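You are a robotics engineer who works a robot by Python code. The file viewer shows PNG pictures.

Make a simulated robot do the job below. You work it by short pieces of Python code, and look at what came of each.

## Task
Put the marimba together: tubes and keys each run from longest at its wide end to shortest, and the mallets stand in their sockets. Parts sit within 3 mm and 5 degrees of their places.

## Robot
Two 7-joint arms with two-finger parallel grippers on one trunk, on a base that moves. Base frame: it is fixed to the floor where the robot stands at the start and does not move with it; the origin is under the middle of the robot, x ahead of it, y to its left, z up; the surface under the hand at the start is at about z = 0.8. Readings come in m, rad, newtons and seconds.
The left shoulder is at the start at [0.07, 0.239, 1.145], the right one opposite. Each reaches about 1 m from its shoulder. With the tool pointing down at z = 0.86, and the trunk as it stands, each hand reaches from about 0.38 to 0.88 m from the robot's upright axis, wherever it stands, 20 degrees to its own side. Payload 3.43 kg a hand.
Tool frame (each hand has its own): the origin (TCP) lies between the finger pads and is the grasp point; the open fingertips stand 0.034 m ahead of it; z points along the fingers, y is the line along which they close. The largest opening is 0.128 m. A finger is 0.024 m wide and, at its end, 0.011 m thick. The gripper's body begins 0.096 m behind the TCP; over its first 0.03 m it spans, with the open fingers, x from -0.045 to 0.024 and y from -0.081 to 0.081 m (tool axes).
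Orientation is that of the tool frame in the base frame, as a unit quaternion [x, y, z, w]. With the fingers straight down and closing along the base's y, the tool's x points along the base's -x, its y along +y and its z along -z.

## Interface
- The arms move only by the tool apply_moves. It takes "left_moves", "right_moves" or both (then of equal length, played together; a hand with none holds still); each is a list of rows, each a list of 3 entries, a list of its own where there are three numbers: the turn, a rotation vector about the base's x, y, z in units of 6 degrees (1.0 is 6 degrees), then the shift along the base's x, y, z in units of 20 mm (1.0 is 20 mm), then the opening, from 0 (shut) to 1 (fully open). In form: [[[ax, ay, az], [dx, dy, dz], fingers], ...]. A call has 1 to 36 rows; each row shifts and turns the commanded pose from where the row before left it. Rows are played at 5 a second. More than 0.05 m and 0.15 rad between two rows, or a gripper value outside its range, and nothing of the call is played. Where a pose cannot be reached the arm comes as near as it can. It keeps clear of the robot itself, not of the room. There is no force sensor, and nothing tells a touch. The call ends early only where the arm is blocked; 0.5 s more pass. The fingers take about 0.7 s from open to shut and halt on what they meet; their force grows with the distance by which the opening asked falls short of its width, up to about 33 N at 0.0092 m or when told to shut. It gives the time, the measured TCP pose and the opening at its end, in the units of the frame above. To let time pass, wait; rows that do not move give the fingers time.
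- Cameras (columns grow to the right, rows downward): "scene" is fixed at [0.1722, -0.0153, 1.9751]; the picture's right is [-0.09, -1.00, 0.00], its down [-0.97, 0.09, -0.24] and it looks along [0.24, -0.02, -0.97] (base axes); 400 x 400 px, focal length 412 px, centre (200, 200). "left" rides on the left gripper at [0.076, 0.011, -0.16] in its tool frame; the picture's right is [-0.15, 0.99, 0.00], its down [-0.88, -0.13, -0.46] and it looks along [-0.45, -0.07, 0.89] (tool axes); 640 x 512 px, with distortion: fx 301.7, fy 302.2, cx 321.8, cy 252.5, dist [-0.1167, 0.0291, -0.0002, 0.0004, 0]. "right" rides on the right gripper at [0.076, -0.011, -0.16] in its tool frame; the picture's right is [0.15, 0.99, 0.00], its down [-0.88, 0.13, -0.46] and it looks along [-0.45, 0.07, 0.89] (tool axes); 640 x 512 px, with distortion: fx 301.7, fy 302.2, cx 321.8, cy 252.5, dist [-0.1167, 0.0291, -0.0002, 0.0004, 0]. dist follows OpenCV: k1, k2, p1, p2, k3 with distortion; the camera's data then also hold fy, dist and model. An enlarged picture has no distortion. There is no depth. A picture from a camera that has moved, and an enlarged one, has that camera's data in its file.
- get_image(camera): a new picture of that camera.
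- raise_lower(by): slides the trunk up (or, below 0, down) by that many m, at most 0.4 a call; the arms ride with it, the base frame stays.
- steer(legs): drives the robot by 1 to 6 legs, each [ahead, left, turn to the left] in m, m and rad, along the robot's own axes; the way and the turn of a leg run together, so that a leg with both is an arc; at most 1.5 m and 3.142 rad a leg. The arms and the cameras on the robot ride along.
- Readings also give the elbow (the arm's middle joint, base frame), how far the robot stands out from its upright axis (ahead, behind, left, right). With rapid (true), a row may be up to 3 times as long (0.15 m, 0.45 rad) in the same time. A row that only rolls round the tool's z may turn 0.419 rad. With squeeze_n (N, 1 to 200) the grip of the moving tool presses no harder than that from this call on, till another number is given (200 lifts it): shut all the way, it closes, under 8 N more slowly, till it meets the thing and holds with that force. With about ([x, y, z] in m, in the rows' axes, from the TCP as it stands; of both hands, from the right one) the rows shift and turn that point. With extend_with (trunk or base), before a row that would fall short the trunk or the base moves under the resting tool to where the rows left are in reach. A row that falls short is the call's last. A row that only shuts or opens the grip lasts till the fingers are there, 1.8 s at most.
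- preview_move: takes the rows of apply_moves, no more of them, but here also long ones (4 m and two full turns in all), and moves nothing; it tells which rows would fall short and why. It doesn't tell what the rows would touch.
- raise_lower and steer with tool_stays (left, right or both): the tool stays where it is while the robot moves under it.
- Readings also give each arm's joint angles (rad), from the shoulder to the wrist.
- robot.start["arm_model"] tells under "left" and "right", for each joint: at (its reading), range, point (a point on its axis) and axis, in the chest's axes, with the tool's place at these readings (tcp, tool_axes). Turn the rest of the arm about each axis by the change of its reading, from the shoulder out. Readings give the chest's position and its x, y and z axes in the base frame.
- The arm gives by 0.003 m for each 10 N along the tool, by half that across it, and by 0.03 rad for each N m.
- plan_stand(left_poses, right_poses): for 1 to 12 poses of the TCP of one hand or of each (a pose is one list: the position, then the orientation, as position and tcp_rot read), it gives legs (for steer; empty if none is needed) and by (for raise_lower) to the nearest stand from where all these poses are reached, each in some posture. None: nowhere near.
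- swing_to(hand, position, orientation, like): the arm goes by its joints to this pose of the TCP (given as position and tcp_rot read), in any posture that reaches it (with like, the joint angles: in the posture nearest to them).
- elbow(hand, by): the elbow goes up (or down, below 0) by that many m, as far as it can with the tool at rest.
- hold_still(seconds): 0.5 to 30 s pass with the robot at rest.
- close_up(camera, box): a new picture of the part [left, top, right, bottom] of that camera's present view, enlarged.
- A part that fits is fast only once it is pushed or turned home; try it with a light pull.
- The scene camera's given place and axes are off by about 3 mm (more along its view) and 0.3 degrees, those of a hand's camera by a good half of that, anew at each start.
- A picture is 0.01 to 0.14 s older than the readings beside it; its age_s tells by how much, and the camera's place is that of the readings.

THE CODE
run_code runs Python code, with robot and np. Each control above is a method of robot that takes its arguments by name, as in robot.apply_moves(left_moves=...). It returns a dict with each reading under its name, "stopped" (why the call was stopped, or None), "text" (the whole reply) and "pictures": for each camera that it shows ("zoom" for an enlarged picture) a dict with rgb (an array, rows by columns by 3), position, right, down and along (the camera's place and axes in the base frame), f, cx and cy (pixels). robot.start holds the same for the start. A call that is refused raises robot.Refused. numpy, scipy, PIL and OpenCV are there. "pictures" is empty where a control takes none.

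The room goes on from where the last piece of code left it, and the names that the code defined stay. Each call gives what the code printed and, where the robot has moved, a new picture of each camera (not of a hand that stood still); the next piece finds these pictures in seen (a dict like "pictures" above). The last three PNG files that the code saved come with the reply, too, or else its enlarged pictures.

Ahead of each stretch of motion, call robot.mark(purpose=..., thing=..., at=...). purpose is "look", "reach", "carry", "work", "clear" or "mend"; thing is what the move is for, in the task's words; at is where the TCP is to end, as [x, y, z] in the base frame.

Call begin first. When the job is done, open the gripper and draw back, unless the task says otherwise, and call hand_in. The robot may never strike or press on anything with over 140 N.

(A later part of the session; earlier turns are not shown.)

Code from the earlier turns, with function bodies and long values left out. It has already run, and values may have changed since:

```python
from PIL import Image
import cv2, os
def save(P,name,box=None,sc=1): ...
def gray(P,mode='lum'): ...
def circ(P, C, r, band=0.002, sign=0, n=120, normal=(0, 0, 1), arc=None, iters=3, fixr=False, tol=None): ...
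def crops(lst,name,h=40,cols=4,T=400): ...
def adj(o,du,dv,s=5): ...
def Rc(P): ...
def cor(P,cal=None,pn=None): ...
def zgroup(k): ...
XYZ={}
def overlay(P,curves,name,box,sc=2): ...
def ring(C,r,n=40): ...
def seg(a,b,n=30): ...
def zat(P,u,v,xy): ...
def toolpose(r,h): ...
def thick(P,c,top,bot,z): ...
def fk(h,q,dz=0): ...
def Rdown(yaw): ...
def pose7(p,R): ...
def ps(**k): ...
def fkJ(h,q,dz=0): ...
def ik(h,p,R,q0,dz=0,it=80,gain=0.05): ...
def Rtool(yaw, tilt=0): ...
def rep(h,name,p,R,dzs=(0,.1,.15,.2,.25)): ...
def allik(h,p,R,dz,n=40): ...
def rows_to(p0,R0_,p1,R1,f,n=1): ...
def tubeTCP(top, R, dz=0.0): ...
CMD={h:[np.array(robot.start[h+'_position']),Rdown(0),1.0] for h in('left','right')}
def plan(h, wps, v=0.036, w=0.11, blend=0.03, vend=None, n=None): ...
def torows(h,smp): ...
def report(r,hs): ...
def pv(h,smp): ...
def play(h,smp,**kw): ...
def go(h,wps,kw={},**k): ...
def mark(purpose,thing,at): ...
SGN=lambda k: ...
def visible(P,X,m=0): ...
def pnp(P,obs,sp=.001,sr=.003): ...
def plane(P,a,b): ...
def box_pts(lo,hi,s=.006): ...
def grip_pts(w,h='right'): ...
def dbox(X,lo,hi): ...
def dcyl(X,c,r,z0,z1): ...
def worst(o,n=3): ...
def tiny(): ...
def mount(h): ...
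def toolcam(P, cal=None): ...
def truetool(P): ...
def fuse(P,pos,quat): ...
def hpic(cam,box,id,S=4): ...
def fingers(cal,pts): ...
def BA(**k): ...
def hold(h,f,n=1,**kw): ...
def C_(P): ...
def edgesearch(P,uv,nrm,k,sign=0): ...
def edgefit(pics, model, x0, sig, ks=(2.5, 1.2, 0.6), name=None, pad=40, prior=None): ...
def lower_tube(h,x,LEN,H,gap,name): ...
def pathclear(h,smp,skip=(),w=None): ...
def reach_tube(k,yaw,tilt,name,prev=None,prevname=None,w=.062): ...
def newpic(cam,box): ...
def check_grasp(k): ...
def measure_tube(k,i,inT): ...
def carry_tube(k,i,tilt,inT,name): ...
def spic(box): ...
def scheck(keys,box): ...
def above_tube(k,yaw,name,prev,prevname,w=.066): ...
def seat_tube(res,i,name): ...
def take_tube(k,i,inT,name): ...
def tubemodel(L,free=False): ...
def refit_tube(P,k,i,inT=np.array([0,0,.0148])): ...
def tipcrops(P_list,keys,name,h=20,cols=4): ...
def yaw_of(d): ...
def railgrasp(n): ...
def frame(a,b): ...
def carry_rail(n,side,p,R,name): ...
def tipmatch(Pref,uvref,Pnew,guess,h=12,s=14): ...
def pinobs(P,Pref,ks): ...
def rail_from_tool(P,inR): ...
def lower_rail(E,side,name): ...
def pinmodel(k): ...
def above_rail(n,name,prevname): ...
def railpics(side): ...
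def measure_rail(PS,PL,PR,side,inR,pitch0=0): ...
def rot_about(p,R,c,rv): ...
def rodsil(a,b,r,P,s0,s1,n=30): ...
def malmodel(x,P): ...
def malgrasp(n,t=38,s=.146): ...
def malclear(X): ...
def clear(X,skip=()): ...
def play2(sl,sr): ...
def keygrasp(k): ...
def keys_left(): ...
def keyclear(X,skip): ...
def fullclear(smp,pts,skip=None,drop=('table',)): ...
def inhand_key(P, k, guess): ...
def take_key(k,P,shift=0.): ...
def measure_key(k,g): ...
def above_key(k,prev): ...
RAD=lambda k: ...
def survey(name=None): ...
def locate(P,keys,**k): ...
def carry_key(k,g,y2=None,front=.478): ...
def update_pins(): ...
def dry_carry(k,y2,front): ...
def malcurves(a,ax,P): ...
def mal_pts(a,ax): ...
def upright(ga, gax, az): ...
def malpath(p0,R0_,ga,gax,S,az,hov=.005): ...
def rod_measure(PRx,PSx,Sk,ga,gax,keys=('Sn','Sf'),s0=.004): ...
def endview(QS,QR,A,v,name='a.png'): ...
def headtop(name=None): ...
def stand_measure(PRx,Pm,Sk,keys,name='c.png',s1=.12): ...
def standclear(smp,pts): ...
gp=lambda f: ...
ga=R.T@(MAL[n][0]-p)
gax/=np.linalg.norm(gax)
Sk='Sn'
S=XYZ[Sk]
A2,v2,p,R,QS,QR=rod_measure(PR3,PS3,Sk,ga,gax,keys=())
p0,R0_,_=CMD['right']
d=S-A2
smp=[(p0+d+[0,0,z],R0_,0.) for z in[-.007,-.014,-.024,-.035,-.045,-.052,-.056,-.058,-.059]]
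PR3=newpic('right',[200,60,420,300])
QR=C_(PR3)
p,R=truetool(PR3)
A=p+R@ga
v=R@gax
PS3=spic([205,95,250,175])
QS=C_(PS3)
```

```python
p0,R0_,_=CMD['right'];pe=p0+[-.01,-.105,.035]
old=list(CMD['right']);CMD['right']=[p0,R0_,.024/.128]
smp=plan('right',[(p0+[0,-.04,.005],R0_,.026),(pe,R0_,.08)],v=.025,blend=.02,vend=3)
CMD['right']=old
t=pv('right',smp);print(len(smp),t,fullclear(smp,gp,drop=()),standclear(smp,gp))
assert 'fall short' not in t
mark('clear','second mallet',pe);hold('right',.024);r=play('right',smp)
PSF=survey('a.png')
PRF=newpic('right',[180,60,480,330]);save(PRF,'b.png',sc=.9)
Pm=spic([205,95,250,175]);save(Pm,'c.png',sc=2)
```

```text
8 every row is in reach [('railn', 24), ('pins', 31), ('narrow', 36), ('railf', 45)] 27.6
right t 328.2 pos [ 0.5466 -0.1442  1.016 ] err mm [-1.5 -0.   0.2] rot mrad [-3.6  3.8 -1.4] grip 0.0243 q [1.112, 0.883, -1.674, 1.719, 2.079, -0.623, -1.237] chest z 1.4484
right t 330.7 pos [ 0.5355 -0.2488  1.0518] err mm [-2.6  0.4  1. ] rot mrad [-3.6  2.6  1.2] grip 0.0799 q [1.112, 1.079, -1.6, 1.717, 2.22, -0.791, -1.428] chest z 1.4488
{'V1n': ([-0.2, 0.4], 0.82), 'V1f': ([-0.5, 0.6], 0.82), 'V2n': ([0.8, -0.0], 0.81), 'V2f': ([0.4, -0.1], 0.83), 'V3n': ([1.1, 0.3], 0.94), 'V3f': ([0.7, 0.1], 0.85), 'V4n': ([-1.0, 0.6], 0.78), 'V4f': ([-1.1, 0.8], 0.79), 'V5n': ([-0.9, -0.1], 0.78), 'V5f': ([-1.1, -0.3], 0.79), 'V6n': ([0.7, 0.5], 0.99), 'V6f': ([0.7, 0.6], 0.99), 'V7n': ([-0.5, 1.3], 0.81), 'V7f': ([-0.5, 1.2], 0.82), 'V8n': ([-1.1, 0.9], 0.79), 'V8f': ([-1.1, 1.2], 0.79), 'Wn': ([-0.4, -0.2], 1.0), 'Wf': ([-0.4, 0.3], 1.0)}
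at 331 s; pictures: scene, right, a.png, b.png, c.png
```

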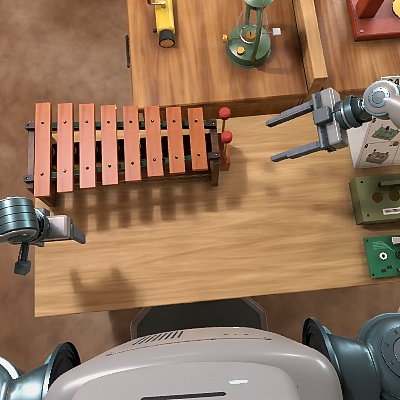

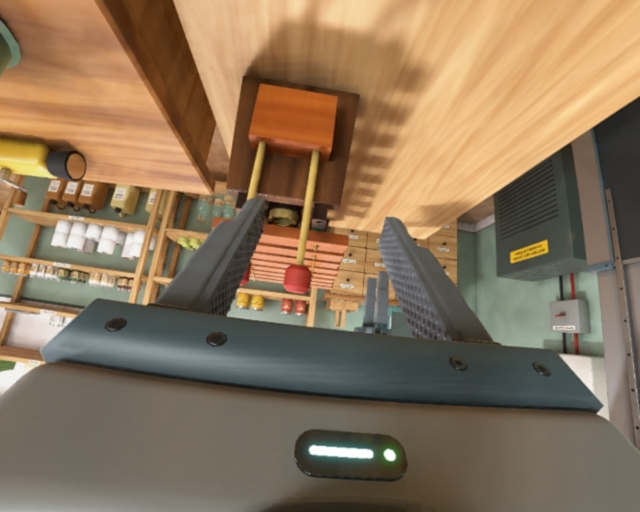

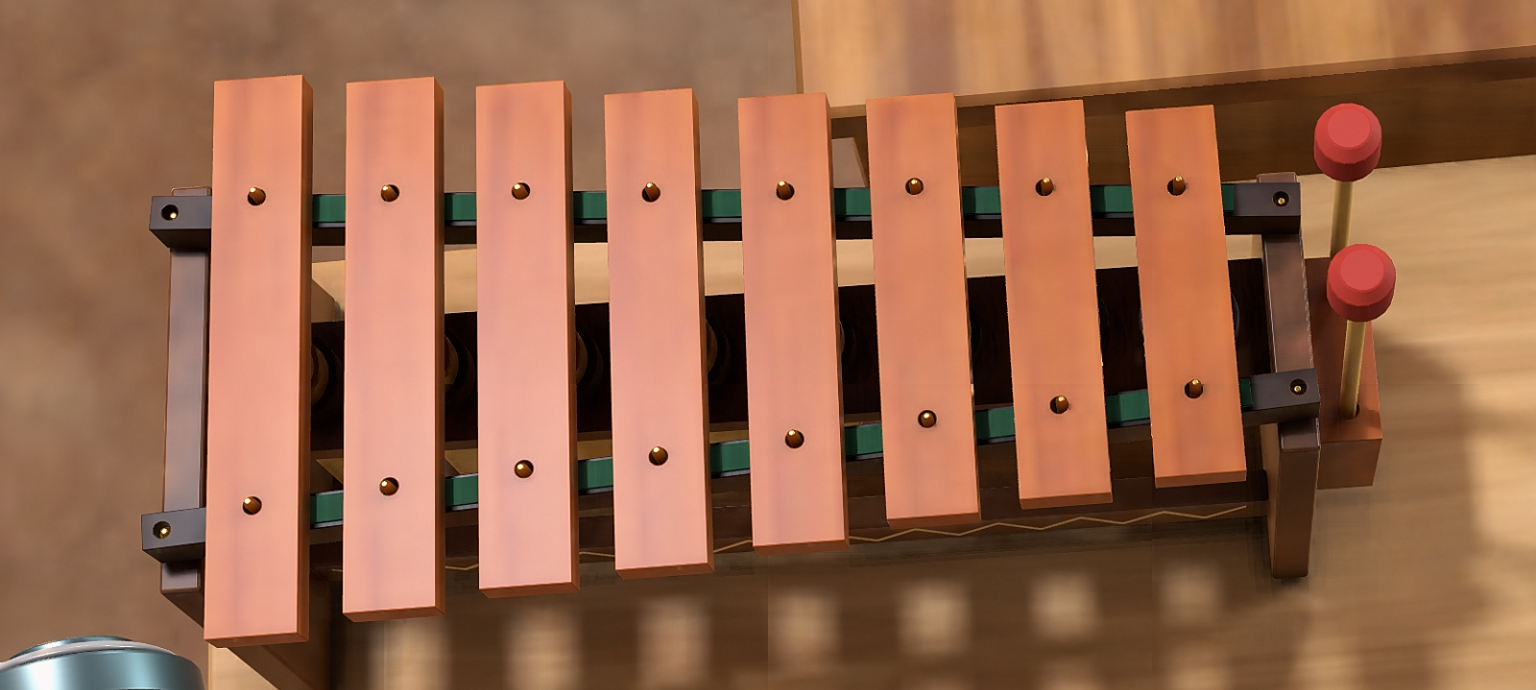

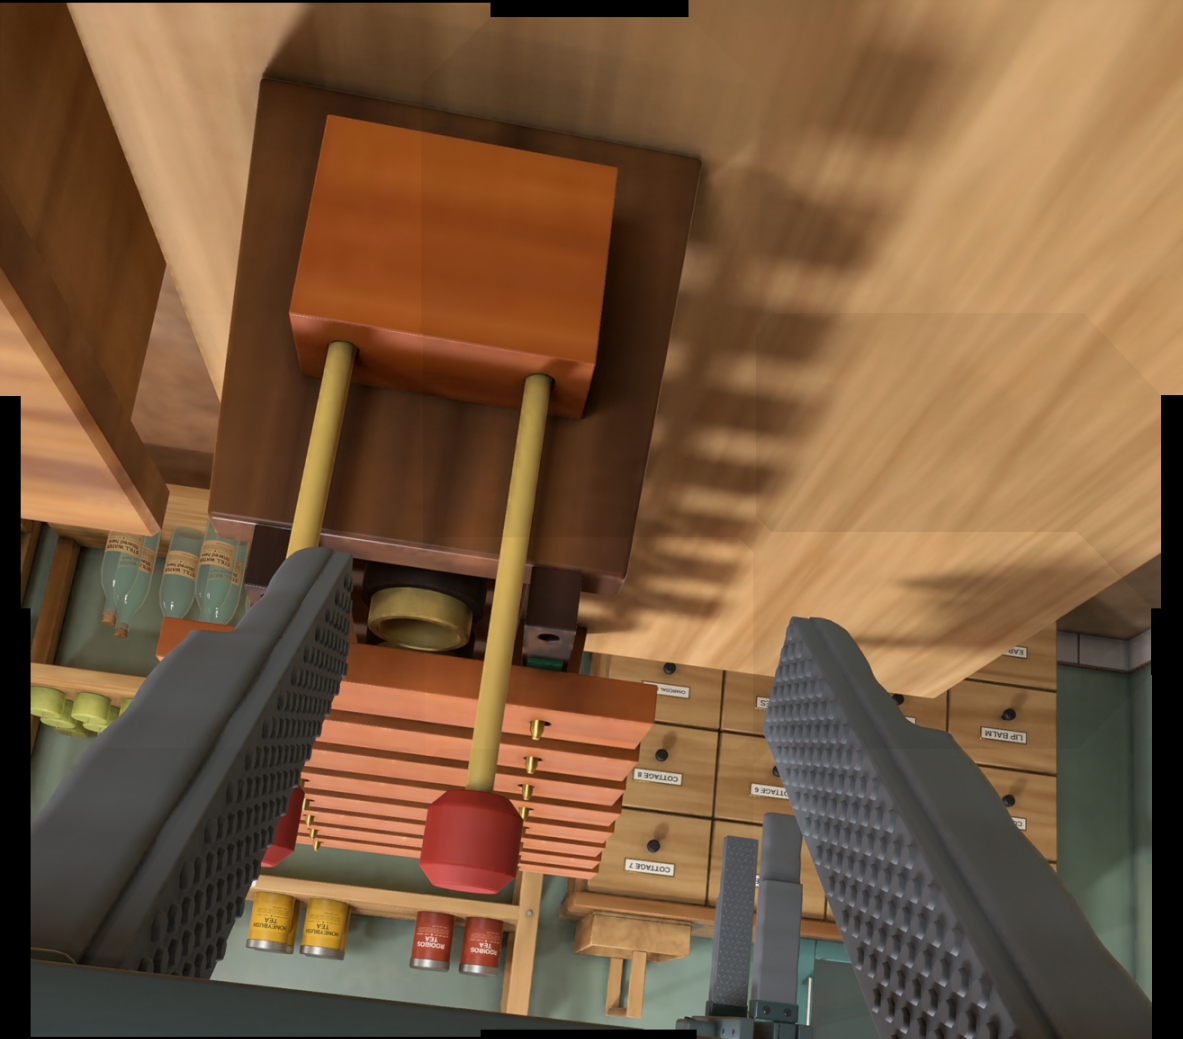

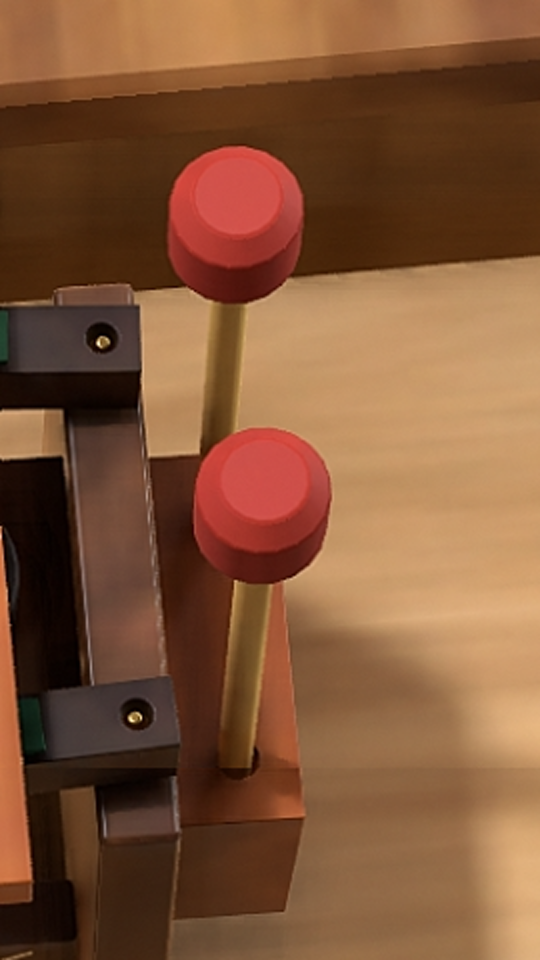

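```python
Q=C_(Pm);QR=C_(PRF)
for Sk in('Sf','Sn'):
    C,r_,inl=circ(Q,XYZ[Sk]+[.003,.003,.159],.0082,.002,sign=0,n=90,iters=4);print(Sk,'head top offset mm (at 59 mm depth)',((C-XYZ[Sk])*1000).round(1),round(r_*1000,2),inl)
x=stand_measure(PRF,Pm,'Sn',[],name='c.png',s1=.125)
S=XYZ['Sn'];v=np.array([x[2],x[3],1]);v/=np.linalg.norm(v);a=S+[x[0],x[1],0]-v*.059
overlay(QR,malcurves(a,v,QR),'b.png',[350,350,750,1050],sc=1.3)
s0=robot.start['pictures']['scene']['rgb'];s1=robot.get_image(camera='scene')['pictures']['scene']['rgb']
Image.fromarray(cv2.resize(np.hstack([s0,s1]),None,fx=2,fy=2,interpolation=cv2.INTER_CUBIC)).save('a.png')
```

```text
Sf head top offset mm (at 59 mm depth) [  2.1   3.7 159. ] 8.34 1.0
Sn head top offset mm (at 59 mm depth) [  1.5   3.7 159. ] 8.42 1.0
mouth offset [0.02 0.99] lean mrad [15.5 15.7] depth 58.0 rtop 9.77 sd [0.04 0.05 0.56 0.86 0.21 0.06] 0.96 171
at 331 s; pictures: c.png, b.png, a.png
```

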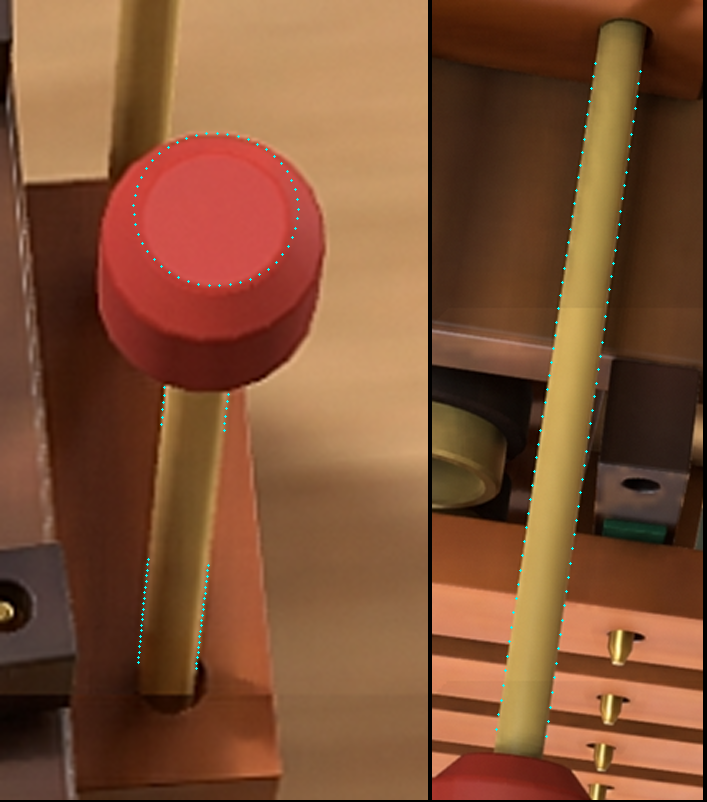

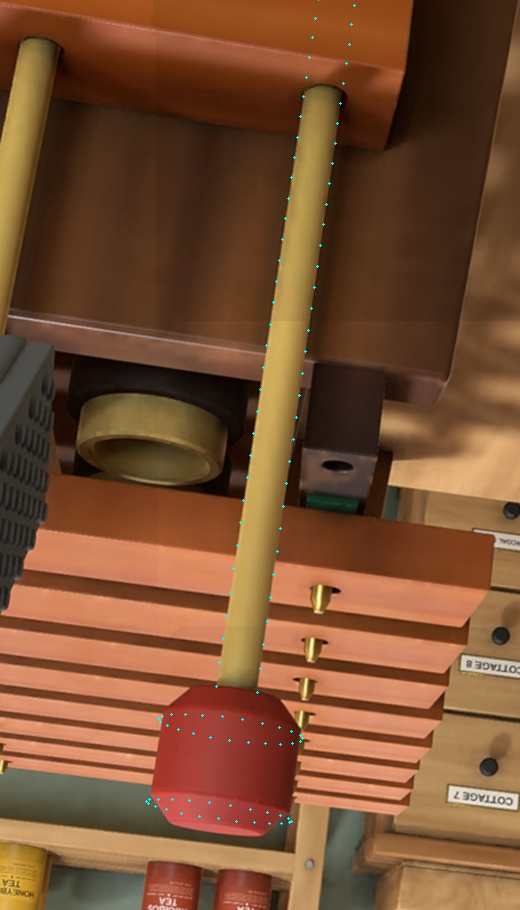

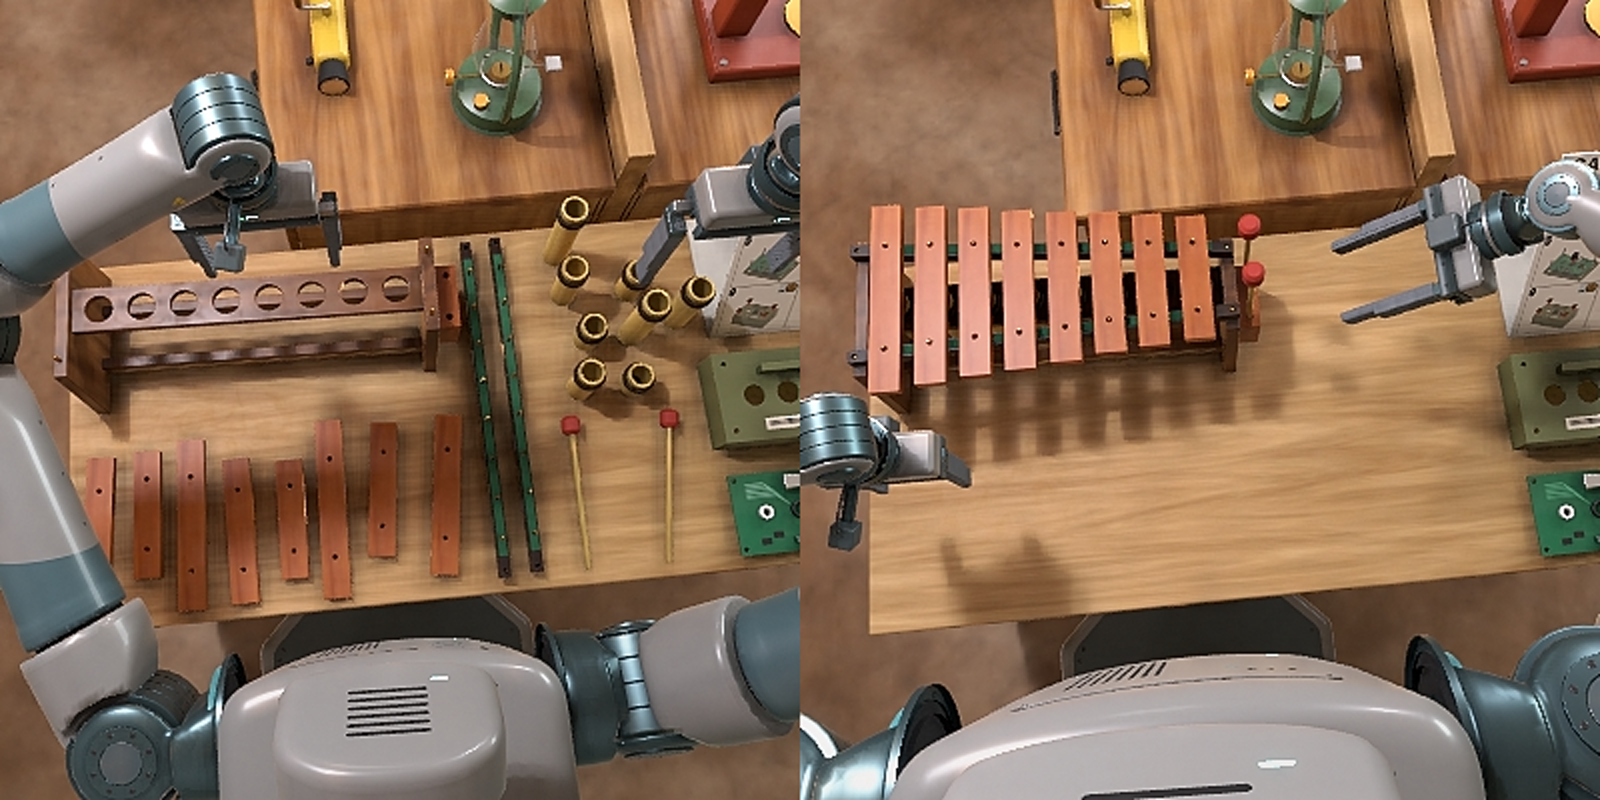

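Request:
hand_in()

```text
Handed in.
```

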